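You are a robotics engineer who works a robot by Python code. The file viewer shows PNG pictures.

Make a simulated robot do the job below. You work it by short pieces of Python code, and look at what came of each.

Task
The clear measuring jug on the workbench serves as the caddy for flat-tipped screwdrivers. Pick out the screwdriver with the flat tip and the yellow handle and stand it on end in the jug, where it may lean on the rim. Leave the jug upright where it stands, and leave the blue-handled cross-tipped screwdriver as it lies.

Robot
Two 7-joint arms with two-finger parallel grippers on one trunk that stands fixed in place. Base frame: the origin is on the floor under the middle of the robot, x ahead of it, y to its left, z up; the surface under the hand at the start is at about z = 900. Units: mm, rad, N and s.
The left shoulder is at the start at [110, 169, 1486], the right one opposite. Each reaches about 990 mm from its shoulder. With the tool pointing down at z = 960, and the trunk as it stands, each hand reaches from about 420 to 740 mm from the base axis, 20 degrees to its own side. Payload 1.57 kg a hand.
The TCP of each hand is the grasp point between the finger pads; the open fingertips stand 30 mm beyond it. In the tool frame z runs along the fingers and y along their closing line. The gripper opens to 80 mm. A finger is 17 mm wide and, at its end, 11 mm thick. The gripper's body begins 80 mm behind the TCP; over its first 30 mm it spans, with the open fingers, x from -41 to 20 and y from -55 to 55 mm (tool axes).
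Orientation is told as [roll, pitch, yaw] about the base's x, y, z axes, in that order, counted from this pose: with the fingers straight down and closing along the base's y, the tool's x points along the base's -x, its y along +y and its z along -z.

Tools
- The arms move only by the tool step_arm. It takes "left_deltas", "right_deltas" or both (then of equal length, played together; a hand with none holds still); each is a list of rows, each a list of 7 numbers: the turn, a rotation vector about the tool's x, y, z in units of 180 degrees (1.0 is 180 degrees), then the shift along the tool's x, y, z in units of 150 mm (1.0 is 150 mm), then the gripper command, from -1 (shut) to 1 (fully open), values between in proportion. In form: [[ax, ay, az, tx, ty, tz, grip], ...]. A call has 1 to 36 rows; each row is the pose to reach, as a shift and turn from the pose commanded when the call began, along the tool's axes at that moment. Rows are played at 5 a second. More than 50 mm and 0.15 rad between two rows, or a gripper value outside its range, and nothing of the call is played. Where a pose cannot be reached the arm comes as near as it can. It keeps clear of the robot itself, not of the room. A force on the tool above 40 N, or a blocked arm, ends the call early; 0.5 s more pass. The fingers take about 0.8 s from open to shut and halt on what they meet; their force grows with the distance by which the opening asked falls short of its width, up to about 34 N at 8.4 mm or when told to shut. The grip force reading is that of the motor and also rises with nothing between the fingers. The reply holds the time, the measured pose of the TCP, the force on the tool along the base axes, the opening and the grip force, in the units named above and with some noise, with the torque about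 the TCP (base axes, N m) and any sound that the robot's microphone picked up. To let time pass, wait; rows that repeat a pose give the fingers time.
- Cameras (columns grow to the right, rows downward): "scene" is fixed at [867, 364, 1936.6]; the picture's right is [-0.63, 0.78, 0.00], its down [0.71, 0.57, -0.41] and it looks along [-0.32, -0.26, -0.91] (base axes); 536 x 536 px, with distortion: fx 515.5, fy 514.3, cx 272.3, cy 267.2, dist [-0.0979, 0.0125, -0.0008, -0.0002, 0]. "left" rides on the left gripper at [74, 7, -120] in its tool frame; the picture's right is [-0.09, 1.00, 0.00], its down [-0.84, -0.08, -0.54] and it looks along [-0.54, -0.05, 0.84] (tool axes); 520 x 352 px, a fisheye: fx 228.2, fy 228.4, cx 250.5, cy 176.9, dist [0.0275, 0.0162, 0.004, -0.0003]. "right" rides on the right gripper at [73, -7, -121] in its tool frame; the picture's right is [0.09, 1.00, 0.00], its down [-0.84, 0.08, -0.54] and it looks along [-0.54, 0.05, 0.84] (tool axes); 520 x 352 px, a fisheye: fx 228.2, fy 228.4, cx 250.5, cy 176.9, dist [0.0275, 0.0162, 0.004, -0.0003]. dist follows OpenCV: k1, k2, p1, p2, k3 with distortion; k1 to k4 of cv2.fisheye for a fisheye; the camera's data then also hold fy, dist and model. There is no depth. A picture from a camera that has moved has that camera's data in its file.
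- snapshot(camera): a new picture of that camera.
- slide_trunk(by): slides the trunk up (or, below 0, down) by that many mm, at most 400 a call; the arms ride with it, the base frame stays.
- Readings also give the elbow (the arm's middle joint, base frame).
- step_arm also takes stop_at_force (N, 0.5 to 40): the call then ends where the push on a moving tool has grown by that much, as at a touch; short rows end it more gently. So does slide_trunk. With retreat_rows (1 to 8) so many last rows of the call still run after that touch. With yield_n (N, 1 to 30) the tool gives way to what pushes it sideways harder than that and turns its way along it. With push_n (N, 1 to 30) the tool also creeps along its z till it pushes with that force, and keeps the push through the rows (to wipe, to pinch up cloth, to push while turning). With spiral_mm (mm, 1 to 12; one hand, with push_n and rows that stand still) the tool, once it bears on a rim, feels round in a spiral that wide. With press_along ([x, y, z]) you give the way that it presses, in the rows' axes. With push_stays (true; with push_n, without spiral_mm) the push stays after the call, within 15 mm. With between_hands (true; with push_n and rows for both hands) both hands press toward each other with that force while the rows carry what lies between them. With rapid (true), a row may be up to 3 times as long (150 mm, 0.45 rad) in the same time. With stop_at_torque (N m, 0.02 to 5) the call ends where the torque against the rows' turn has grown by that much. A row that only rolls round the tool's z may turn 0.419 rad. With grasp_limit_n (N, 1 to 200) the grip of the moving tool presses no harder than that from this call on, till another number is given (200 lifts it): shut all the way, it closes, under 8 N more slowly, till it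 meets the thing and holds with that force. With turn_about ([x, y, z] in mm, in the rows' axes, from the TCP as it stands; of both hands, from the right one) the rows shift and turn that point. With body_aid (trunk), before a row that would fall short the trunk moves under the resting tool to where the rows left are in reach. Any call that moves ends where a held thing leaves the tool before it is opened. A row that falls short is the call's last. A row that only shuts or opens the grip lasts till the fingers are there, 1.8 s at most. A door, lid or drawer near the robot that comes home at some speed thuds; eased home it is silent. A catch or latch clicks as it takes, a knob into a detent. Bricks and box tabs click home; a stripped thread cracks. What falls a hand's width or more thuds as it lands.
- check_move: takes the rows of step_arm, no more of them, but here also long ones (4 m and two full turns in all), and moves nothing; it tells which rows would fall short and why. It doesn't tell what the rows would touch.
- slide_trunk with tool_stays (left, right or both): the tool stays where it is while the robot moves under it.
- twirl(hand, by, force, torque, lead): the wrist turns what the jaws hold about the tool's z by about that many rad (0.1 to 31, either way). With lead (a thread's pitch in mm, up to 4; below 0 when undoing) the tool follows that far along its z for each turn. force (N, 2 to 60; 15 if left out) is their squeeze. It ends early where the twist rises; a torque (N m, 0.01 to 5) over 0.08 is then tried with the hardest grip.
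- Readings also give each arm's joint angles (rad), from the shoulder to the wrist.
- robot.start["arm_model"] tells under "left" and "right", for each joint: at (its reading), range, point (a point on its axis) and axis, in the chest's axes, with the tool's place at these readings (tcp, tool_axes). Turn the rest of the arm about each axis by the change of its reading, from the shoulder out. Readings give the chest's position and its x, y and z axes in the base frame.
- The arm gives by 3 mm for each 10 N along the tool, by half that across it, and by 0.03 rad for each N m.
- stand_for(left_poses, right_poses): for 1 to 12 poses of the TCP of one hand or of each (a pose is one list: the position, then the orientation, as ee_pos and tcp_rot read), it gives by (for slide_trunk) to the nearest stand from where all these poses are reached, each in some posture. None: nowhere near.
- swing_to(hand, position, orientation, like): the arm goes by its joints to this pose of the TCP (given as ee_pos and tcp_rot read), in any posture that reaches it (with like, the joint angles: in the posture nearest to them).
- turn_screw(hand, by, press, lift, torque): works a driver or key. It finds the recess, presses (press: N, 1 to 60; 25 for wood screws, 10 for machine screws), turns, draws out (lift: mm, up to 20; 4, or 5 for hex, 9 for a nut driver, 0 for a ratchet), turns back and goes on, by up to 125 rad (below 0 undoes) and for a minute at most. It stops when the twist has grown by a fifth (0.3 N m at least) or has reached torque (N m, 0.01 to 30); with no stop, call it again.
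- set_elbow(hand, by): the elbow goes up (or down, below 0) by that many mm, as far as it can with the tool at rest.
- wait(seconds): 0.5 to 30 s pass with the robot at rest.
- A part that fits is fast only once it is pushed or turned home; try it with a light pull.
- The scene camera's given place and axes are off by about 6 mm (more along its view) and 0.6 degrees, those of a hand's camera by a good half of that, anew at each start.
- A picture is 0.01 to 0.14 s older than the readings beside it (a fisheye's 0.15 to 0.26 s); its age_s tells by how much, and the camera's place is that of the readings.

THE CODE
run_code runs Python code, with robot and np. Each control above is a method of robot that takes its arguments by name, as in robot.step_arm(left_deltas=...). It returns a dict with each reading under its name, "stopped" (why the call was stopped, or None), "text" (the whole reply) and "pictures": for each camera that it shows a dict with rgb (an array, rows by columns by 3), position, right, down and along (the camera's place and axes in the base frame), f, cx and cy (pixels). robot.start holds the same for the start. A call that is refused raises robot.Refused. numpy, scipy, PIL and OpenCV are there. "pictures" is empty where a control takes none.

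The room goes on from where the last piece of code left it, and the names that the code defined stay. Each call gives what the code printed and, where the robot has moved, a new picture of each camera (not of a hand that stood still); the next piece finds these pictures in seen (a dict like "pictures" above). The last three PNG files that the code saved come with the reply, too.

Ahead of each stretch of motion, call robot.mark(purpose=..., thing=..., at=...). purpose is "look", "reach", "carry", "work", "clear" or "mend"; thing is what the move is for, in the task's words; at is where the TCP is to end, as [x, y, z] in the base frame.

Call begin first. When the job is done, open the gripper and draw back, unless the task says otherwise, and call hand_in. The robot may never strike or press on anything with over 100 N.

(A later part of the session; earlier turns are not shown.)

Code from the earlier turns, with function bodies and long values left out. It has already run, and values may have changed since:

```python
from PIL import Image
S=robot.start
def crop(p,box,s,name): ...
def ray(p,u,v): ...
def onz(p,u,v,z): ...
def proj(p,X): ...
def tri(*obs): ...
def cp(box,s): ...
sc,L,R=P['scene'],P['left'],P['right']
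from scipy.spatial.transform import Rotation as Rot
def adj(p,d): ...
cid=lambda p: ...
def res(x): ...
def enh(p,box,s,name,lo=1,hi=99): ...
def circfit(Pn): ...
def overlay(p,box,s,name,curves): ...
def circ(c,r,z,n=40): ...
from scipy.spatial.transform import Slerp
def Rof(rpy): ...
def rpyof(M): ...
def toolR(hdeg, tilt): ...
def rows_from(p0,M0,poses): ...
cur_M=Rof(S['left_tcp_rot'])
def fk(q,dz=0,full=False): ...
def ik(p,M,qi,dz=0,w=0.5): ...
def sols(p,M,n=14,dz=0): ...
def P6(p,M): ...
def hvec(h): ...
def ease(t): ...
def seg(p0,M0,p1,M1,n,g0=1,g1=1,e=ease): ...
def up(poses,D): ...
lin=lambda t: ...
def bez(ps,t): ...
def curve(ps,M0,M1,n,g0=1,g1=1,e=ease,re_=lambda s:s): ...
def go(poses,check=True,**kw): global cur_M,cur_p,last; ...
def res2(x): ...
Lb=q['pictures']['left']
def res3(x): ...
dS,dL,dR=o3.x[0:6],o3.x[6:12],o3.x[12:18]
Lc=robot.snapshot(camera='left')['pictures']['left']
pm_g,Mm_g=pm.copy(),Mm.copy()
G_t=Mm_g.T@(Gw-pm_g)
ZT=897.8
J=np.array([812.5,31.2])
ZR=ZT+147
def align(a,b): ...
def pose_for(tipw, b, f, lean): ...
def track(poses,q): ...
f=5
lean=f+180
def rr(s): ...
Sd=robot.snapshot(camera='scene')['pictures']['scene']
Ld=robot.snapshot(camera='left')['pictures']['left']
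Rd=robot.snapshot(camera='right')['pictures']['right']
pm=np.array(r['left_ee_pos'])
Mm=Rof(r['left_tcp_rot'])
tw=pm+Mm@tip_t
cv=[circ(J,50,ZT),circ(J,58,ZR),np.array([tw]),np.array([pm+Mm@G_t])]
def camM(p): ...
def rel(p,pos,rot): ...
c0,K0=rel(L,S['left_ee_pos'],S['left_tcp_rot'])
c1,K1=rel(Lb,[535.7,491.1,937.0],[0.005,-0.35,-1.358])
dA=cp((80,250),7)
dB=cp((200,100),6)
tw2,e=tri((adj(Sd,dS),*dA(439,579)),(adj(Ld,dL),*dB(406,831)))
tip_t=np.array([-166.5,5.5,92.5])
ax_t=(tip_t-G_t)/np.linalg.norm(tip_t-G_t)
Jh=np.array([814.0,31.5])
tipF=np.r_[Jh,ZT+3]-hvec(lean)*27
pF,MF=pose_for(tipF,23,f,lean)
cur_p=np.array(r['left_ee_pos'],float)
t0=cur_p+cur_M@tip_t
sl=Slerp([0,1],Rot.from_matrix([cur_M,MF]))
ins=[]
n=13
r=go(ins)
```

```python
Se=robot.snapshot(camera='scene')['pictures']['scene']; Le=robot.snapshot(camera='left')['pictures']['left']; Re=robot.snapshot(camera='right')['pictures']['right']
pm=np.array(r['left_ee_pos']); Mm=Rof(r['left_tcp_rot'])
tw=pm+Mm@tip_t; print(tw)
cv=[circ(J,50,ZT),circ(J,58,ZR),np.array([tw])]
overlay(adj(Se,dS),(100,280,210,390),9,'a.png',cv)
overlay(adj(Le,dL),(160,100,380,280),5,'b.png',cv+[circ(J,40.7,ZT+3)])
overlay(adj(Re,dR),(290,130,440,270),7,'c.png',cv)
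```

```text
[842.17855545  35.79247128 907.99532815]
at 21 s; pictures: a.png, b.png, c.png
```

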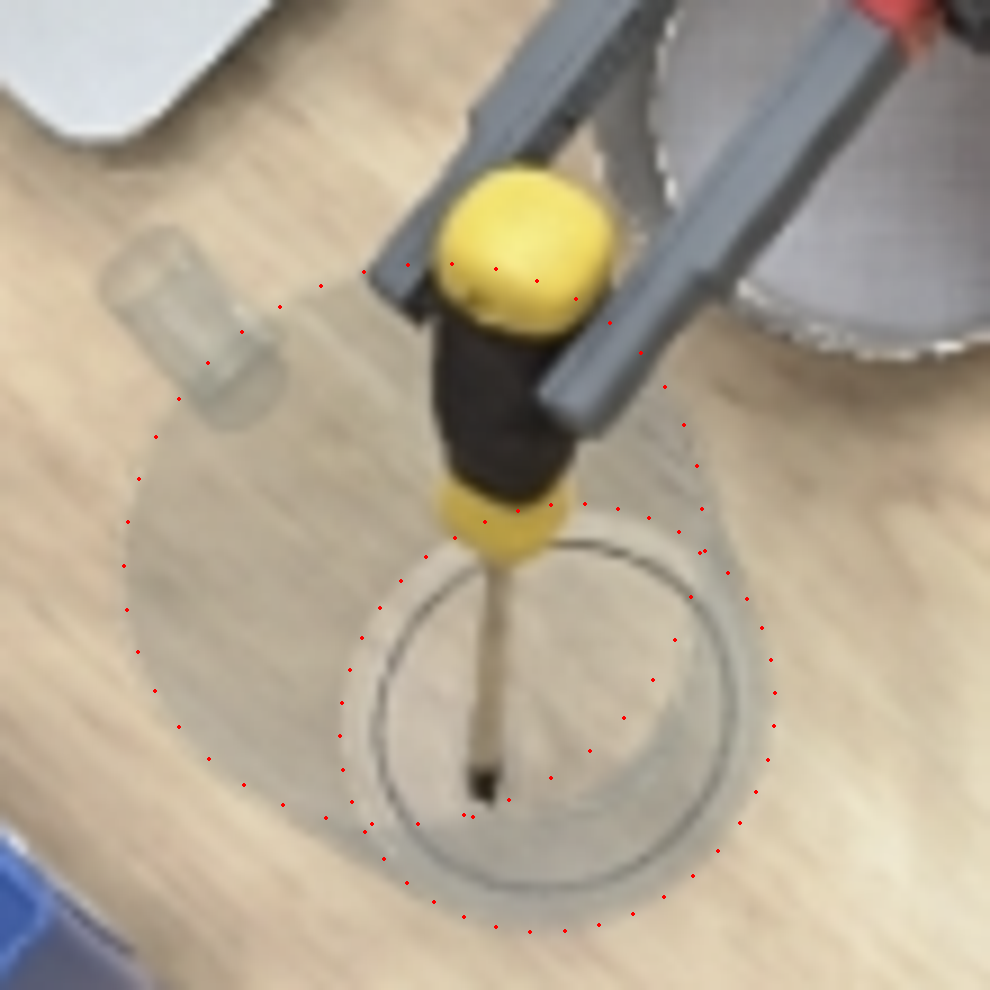

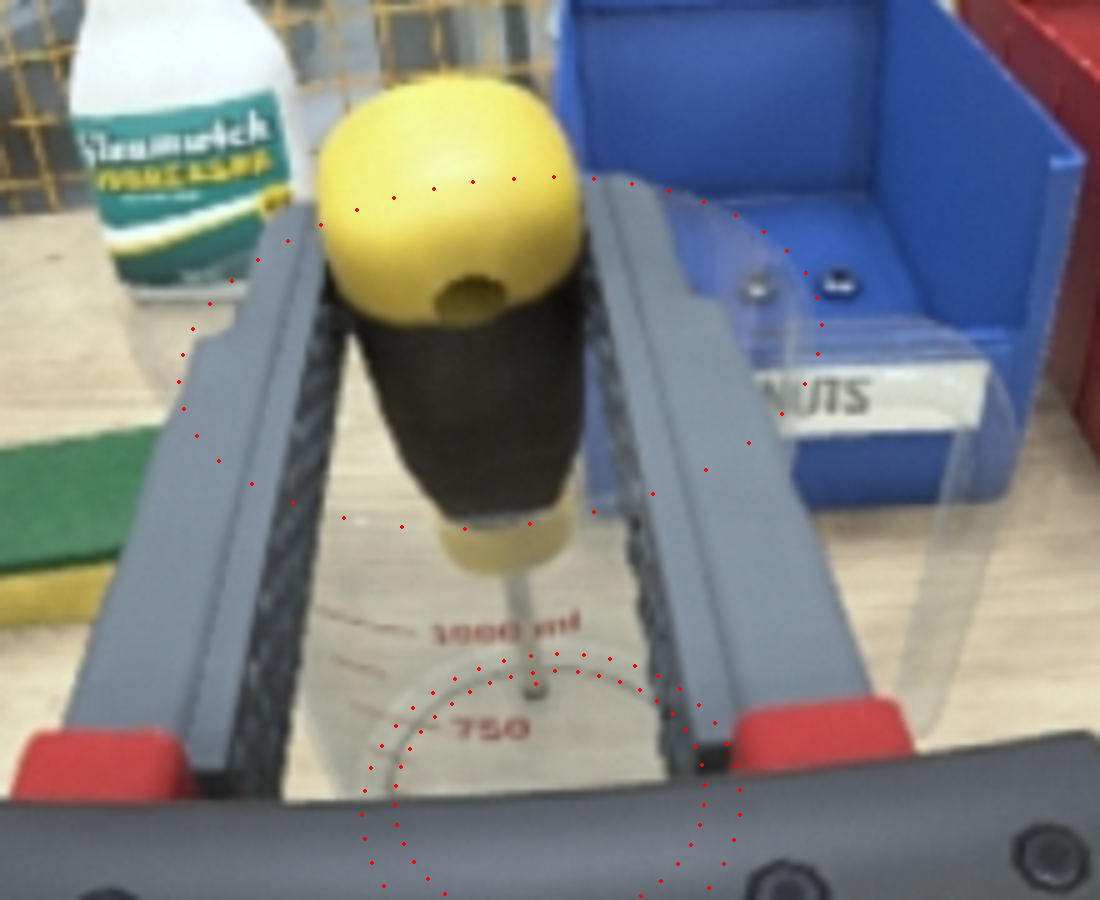

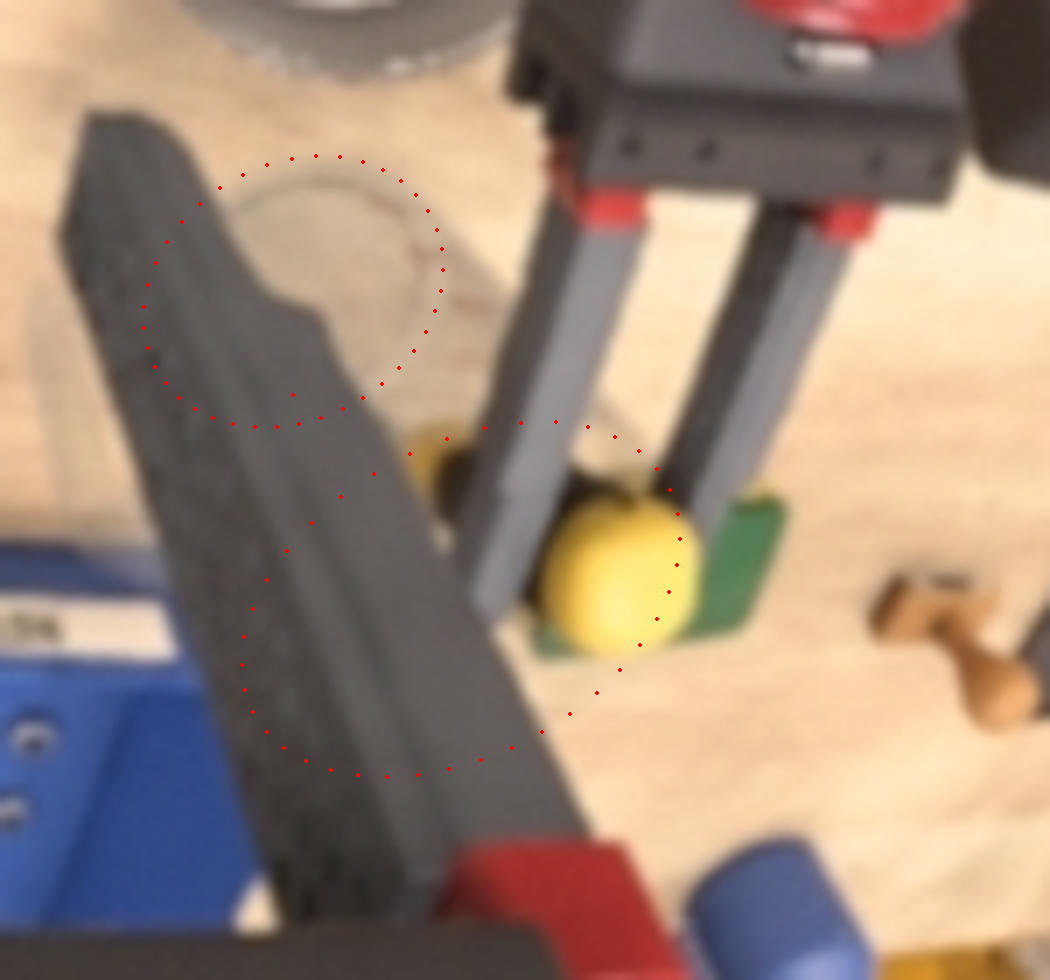

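```python
cur_p=np.array(r['left_ee_pos'],float)
t0=cur_p+cur_M@tip_t
_,MG=pose_for(tipF,24.5,f,lean)
sl=Slerp([0,1],Rot.from_matrix([cur_M,MG])); dn=[]
for i in range(1,12):
    M=sl(min(1,i/4)).as_matrix(); t=t0-[0,0,1.2*i]
    dn.append((t-M@tip_t,M,-1))
robot.mark(purpose='carry',thing='flat-tipped screwdriver with the yellow handle',at=[float(x) for x in dn[5][0]])
r=go(dn,stop_at_force=2.0)
print(np.array(r['left_ee_pos'])+Rof(r['left_tcp_rot'])@tip_t)
```

```text
time: 22.1
left_ee_pos: [750.9, 28.0, 1075.6]
left_tcp_rot: [-1.479, 1.543, 1.761]
left_contact_force: [-0.1, 0.2, 1.3]
left_torque: [-0.03, -0.09, -0.02]
left_gripper_width: 32.0
left_finger_force: 34.5
left_joint angles: [-0.951, 0.089, 0.419, 0.33, -0.684, -0.29, -1.724]
left_elbow: [343.5, 121.2, 1059.6]
right_ee_pos: [654.6, -169.1, 1188.3]
right_tcp_rot: [0.001, 0.001, 0.002]
right_contact_force: [-0.6, -0.6, 0.2]
right_torque: [0.05, 0.02, -0.01]
right_gripper_width: 80.2
right_finger_force: 0.0
right_joint angles: [0.838, 0.618, -0.527, 0.098, 0.283, -0.696, 0.342]
right_elbow: [473.4, -232.4, 1401.6]
left joints allow a turn about the tool's z of: [1.571, -5.061]
trunk travel left (down, up): [-775.0, 115.0]
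chest position: [4.0, 0.5, 1376.4]
chest axes: [[1.0, 0.0, -0.0027], [0.0, 1.0, 0.0006], [0.0027, -0.0006, 1.0]]
stopped in row 4 (left hand): the force on the tool changed by as much as was asked; the commanded pose now lies on the row's line, as far along as the tool got
aim [ 749.2   27.1 1060.9] [-1.783  1.543  1.458]
[842.61695545  36.16393747 908.77643989]
at 22 s; pictures: scene, left
```

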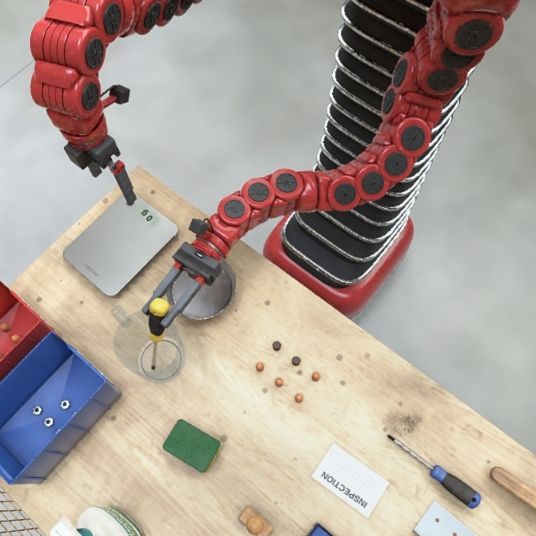

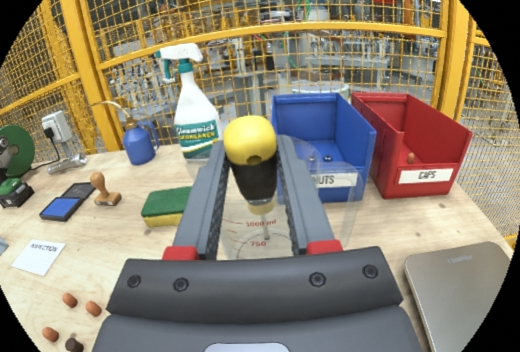

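```python
w=robot.wait(seconds=0.6); print({k:w[k] for k in w if k.startswith('left') and 'joint' not in k})
Sf=robot.snapshot(camera='scene')['pictures']['scene']; Lf=robot.snapshot(camera='left')['pictures']['left']
pm=np.array(w['left_ee_pos']); Mm=Rof(w['left_tcp_rot'])
tw=pm+Mm@tip_t; print(tw)
cv=[circ(J,50,ZT),circ(J,58,ZR),np.array([tw])]
overlay(adj(Sf,dS),(100,280,210,390),9,'a.png',cv)
overlay(adj(Lf,dL),(160,100,380,280),5,'b.png',cv+[circ(J,40.7,ZT+3)])
```

```text
{'left_ee_pos': [751.0, 28.1, 1075.6], 'left_tcp_rot': [-1.481, 1.542, 1.757], 'left_contact_force': [-0.6, -0.2, 1.1], 'left_mean force': [-0.71, -0.01, 1.28], 'left_torque': [0.01, -0.02, 0.0], 'left_gripper_width': 32.0, 'left_finger_force': 33.9, 'left_elbow': [343.5, 121.2, 1059.6]}
[842.711333    36.24608159 908.77247603]
at 23 s; pictures: scene, a.png, b.png
```

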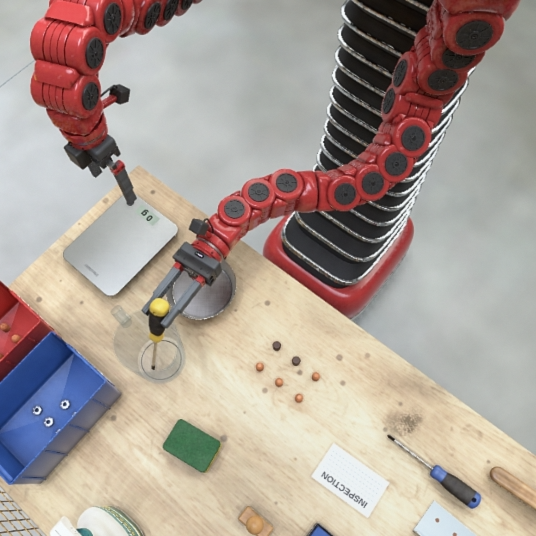

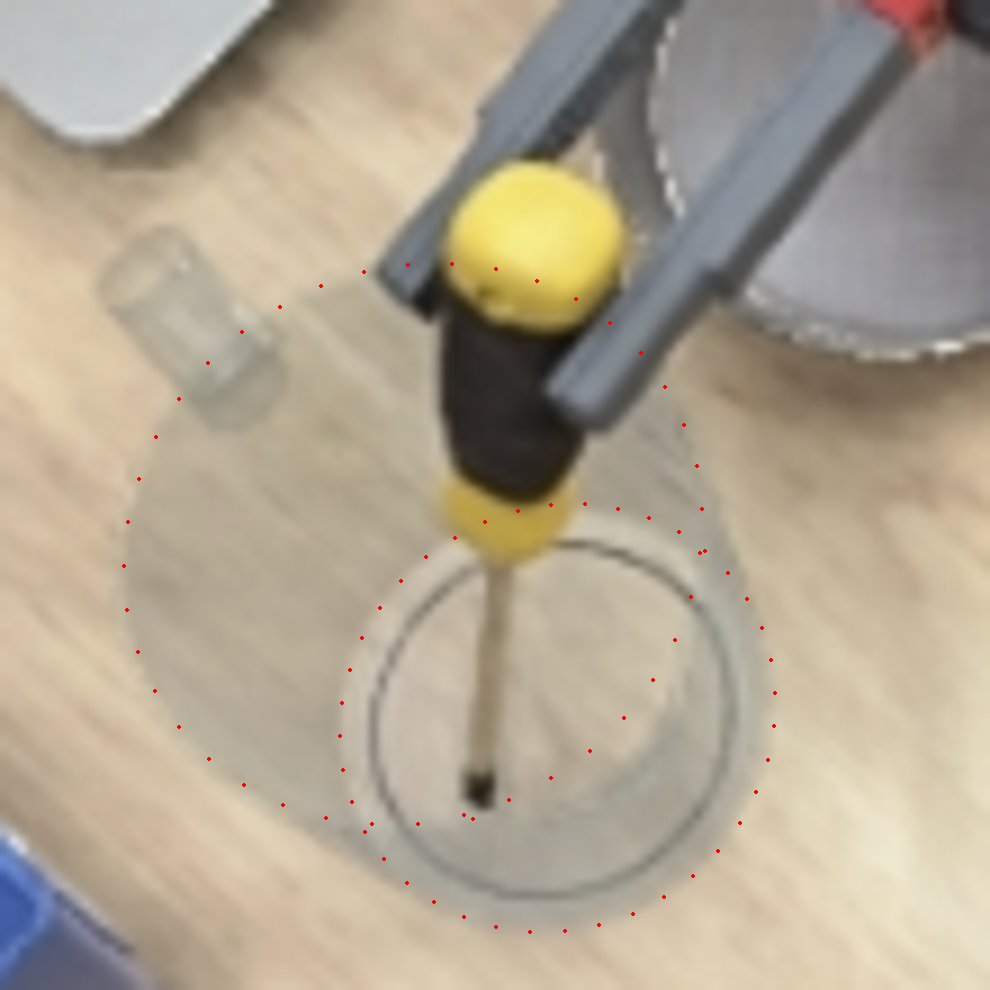

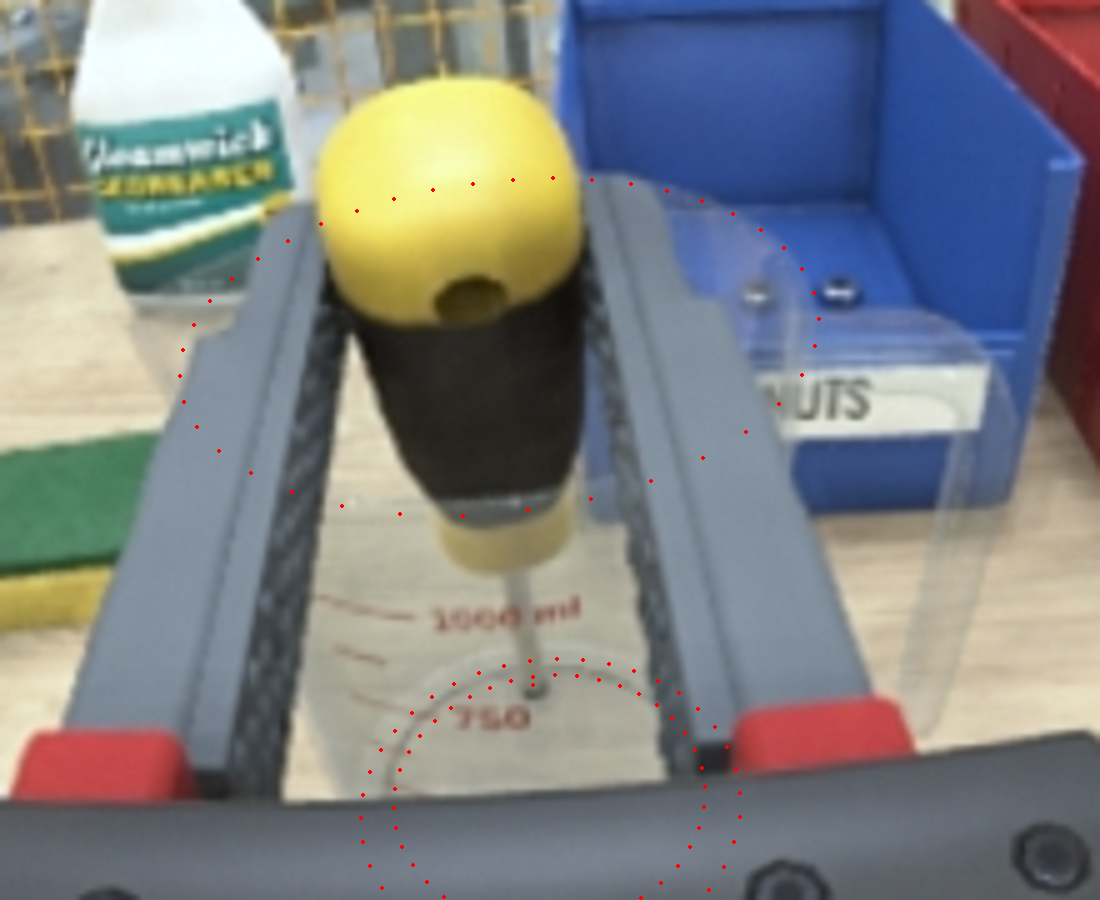

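```python
cur_p=np.array(w['left_ee_pos'],float); cur_M=Rof(w['left_tcp_rot'])
t0=cur_p+cur_M@tip_t
print('lean now',np.degrees(np.arccos(-(cur_M@ax_t)[2])))
def leaned(db):
    axis=np.cross([0,0,1.],hvec(lean)); M=Rot.from_rotvec(axis*np.radians(db)).as_matrix()@cur_M
    return t0+[0,0,0.5]-M@tip_t,M
pa,Ma=leaned(0.6); pb,Mb=leaned(1.2); print(pb-cur_p, np.degrees(np.arccos(-(Mb@ax_t)[2])))
robot.mark(purpose='carry',thing='flat-tipped screwdriver with the yellow handle',at=[float(x) for x in pb])
r=go([(pa,Ma,-1),(pb,Mb,-1)])
if r and not r['stopped'] and np.linalg.norm(r['left_contact_force'])<8:
    robot.mark(purpose='clear',thing='flat-tipped screwdriver with the yellow handle',at=[float(x) for x in pb])
    r=go([(pb,Mb,-0.25),(pb,Mb,-0.1),(pb,Mb,0.1),(pb,Mb,0.45)],check=False)
```

```text
lean now 24.013015796797326
[-3.46036106 -0.30274236 -1.46480525] 25.213015620652314
time: 23.4
left_ee_pos: [748.3, 27.7, 1072.6]
left_tcp_rot: [-2.204, 1.539, 1.036]
left_contact_force: [-0.1, 0.3, -0.2]
left_torque: [-0.02, -0.03, -0.04]
left_gripper_width: 32.0
left_finger_force: 33.8
left_joint angles: [-0.956, 0.084, 0.415, 0.328, -0.737, -0.288, -1.676]
left_elbow: [343.1, 122.4, 1056.8]
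right_ee_pos: [654.7, -169.1, 1188.4]
right_tcp_rot: [0.001, 0.001, 0.002]
right_contact_force: [0.4, 1.0, 0.0]
right_torque: [-0.05, 0.02, 0.02]
right_gripper_width: 80.2
right_finger_force: 0.0
right_joint angles: [0.838, 0.618, -0.527, 0.099, 0.283, -0.696, 0.342]
right_elbow: [473.4, -232.4, 1401.6]
left joints allow a turn about the tool's z of: [1.571, -5.061]
trunk travel left (down, up): [-775.0, 115.0]
chest position: [4.3, 0.6, 1376.4]
chest axes: [[1.0, 0.0, -0.0029], [0.0, 1.0, 0.0005], [0.0029, -0.0005, 1.0]]
aim [ 747.5   27.8 1074.1] [-2.143  1.537  1.095]
time: 24.8
left_ee_pos: [747.0, 26.4, 1071.3]
left_tcp_rot: [-2.157, 1.53, 1.087]
left_contact_force: [0.7, -0.3, -0.2]
left_mean force: [-0.01, 0.01, -0.23]
left_torque: [0.03, 0.0, -0.03]
left_gripper_width: 57.6
left_finger_force: 0.1
left_joint angles: [-0.963, 0.084, 0.415, 0.326, -0.744, -0.29, -1.676]
left_elbow: [343.8, 120.7, 1055.8]
right_ee_pos: [654.7, -169.2, 1188.3]
right_tcp_rot: [0.001, 0.001, 0.002]
right_contact_force: [-0.5, 0.7, 0.1]
right_mean force: [0.23, -0.04, -0.09]
right_torque: [-0.03, 0.01, -0.01]
right_gripper_width: 80.2
right_finger_force: 0.1
right_joint angles: [0.84, 0.618, -0.527, 0.099, 0.283, -0.696, 0.342]
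right_elbow: [473.4, -232.4, 1401.6]
left joints allow a turn about the tool's z of: [1.571, -5.061]
trunk travel left (down, up): [-775.0, 115.0]
chest position: [4.4, 0.6, 1376.4]
chest axes: [[1.0, 0.0, -0.003], [0.0, 1.0, 0.0005], [0.003, -0.0005, 1.0]]
aim [ 747.5   27.8 1074.1] [-2.143  1.537  1.095]
at 25 s; pictures: scene, left
```

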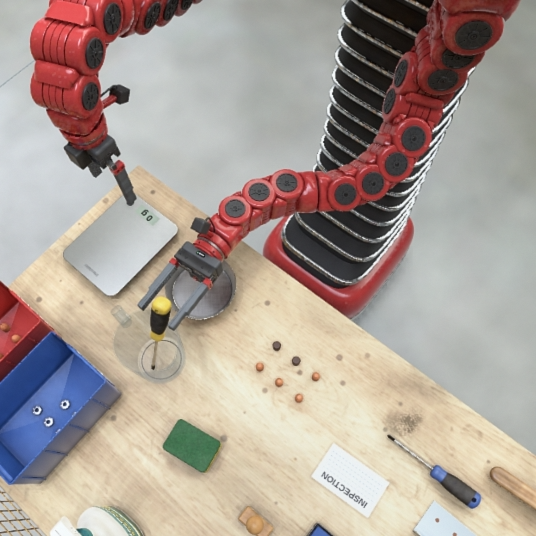

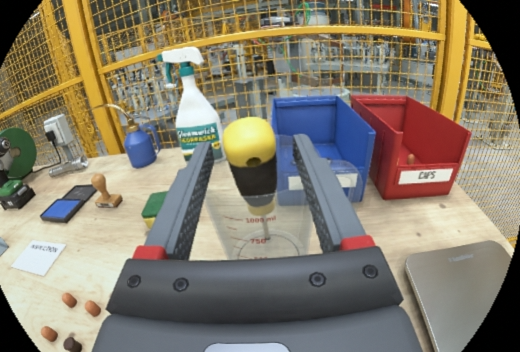

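```python
cur_p=np.array(r['left_ee_pos'],float)
fw=hvec(f)
pe=cur_p-fw*75+[0,0,110]
out=curve([cur_p,cur_p-fw*50+[0,0,30],pe],cur_M,cur_M,9,0.45,1)
robot.mark(purpose='clear',thing='flat-tipped screwdriver with the yellow handle',at=[float(x) for x in pe])
r=go(out)
Sg=robot.snapshot(camera='scene')['pictures']['scene']
overlay(adj(Sg,dS),(100,280,210,390),9,'a.png',[circ(J,50,ZT),circ(J,58,ZR)])
d=np.abs(Sg['rgb'].astype(int)-sc['rgb'].astype(int)).max(2)
Image.fromarray((d*3).clip(0,255).astype(np.uint8)).resize((1072,1072)).save('b.png')
```

```text
time: 27.0
left_ee_pos: [671.8, 19.6, 1181.4]
left_tcp_rot: [-2.218, 1.54, 1.019]
left_contact_force: [-0.4, 0.1, -0.6]
left_torque: [0.0, 0.06, 0.02]
left_gripper_width: 79.6
left_finger_force: 0.0
left_joint angles: [-0.766, 0.049, 0.517, 0.529, -0.337, -0.459, -1.997]
left_elbow: [330.9, 157.4, 1107.1]
right_ee_pos: [654.7, -169.2, 1188.3]
right_tcp_rot: [0.001, 0.001, 0.002]
right_contact_force: [-0.4, 1.0, -0.1]
right_torque: [-0.01, 0.03, 0.01]
right_gripper_width: 80.2
right_finger_force: 0.1
right_joint angles: [0.838, 0.618, -0.527, 0.098, 0.283, -0.696, 0.342]
right_elbow: [473.4, -232.4, 1401.6]
left joints allow a turn about the tool's z of: [1.047, -6.283]
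trunk travel left (down, up): [-775.0, 115.0]
chest position: [4.2, 0.6, 1376.4]
chest axes: [[1.0, 0.0, -0.0029], [0.0, 1.0, 0.0005], [0.0029, -0.0005, 1.0]]
aim [ 672.3   19.9 1181.3] [-2.143  1.537  1.095]
at 27 s; pictures: scene, left, a.png, b.png
```

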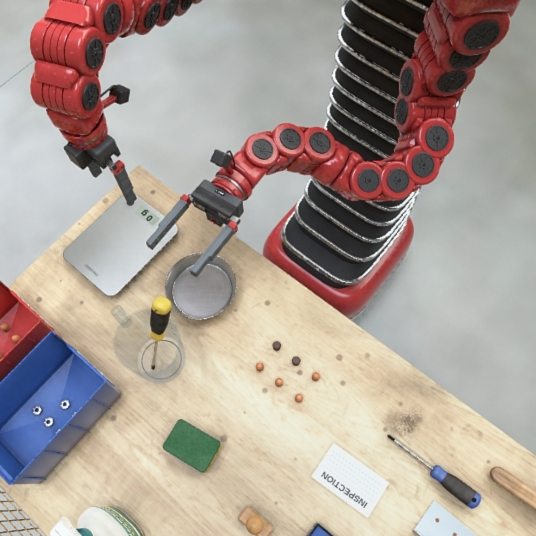

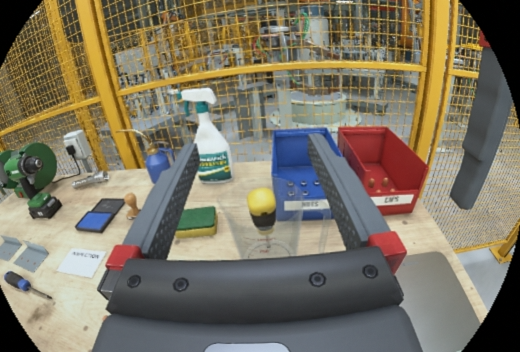

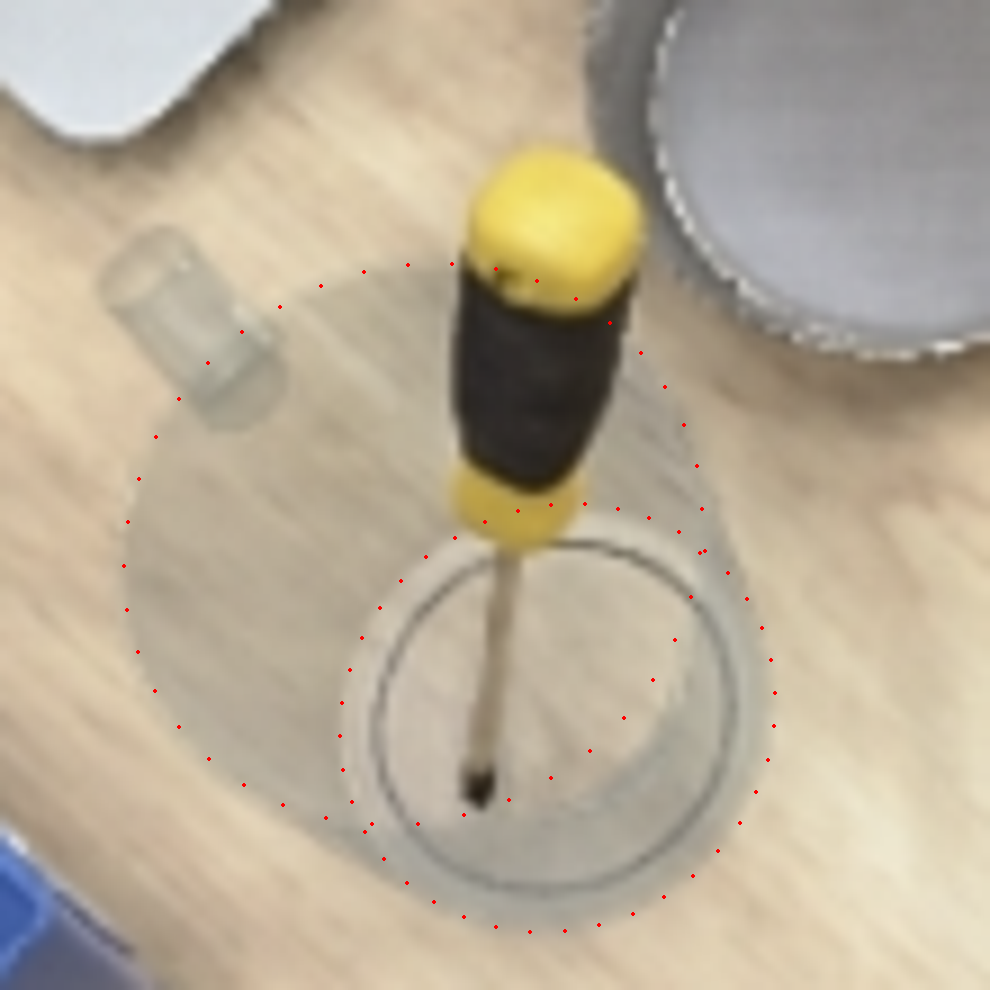

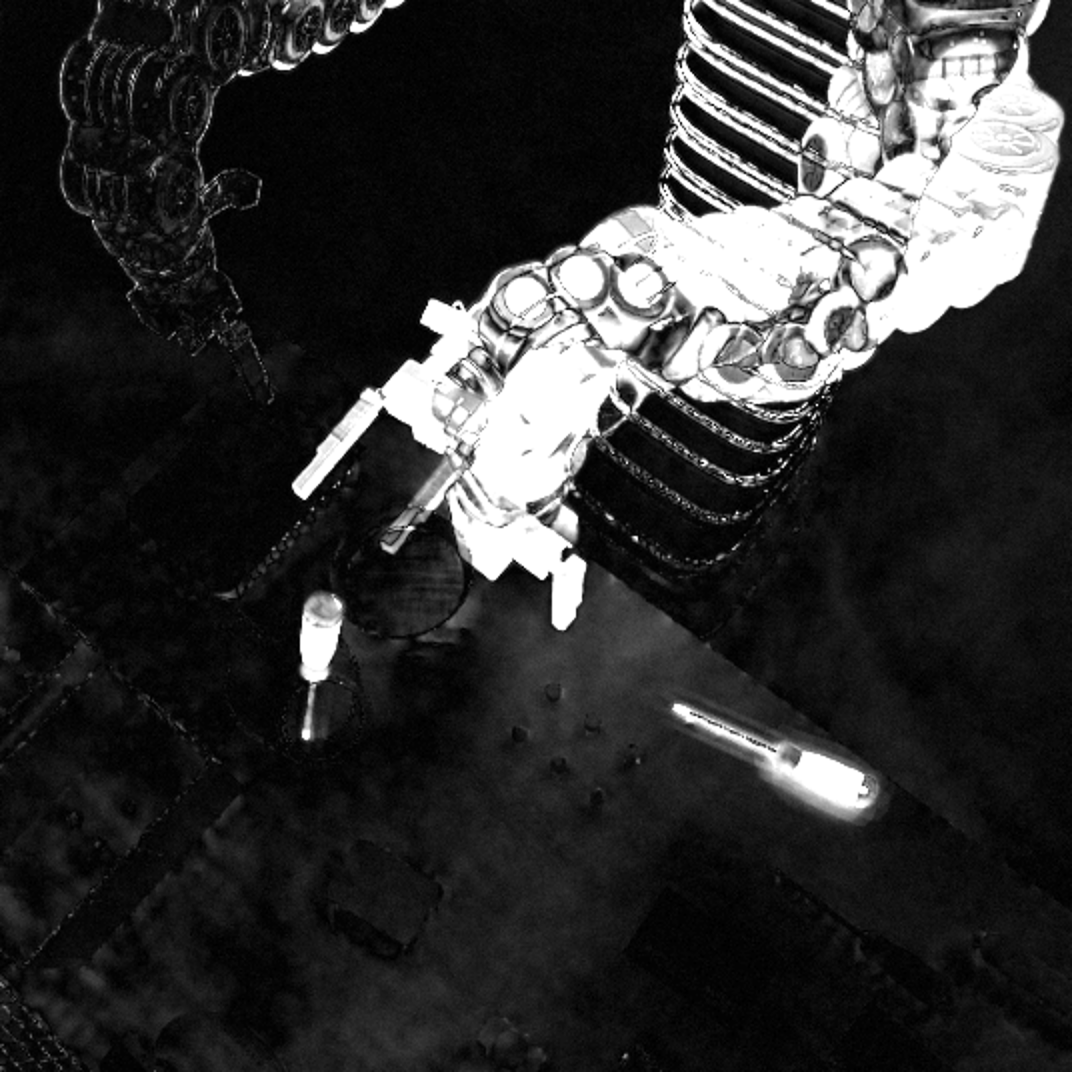

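Request:
hand_in()

```text
Handed in.
```

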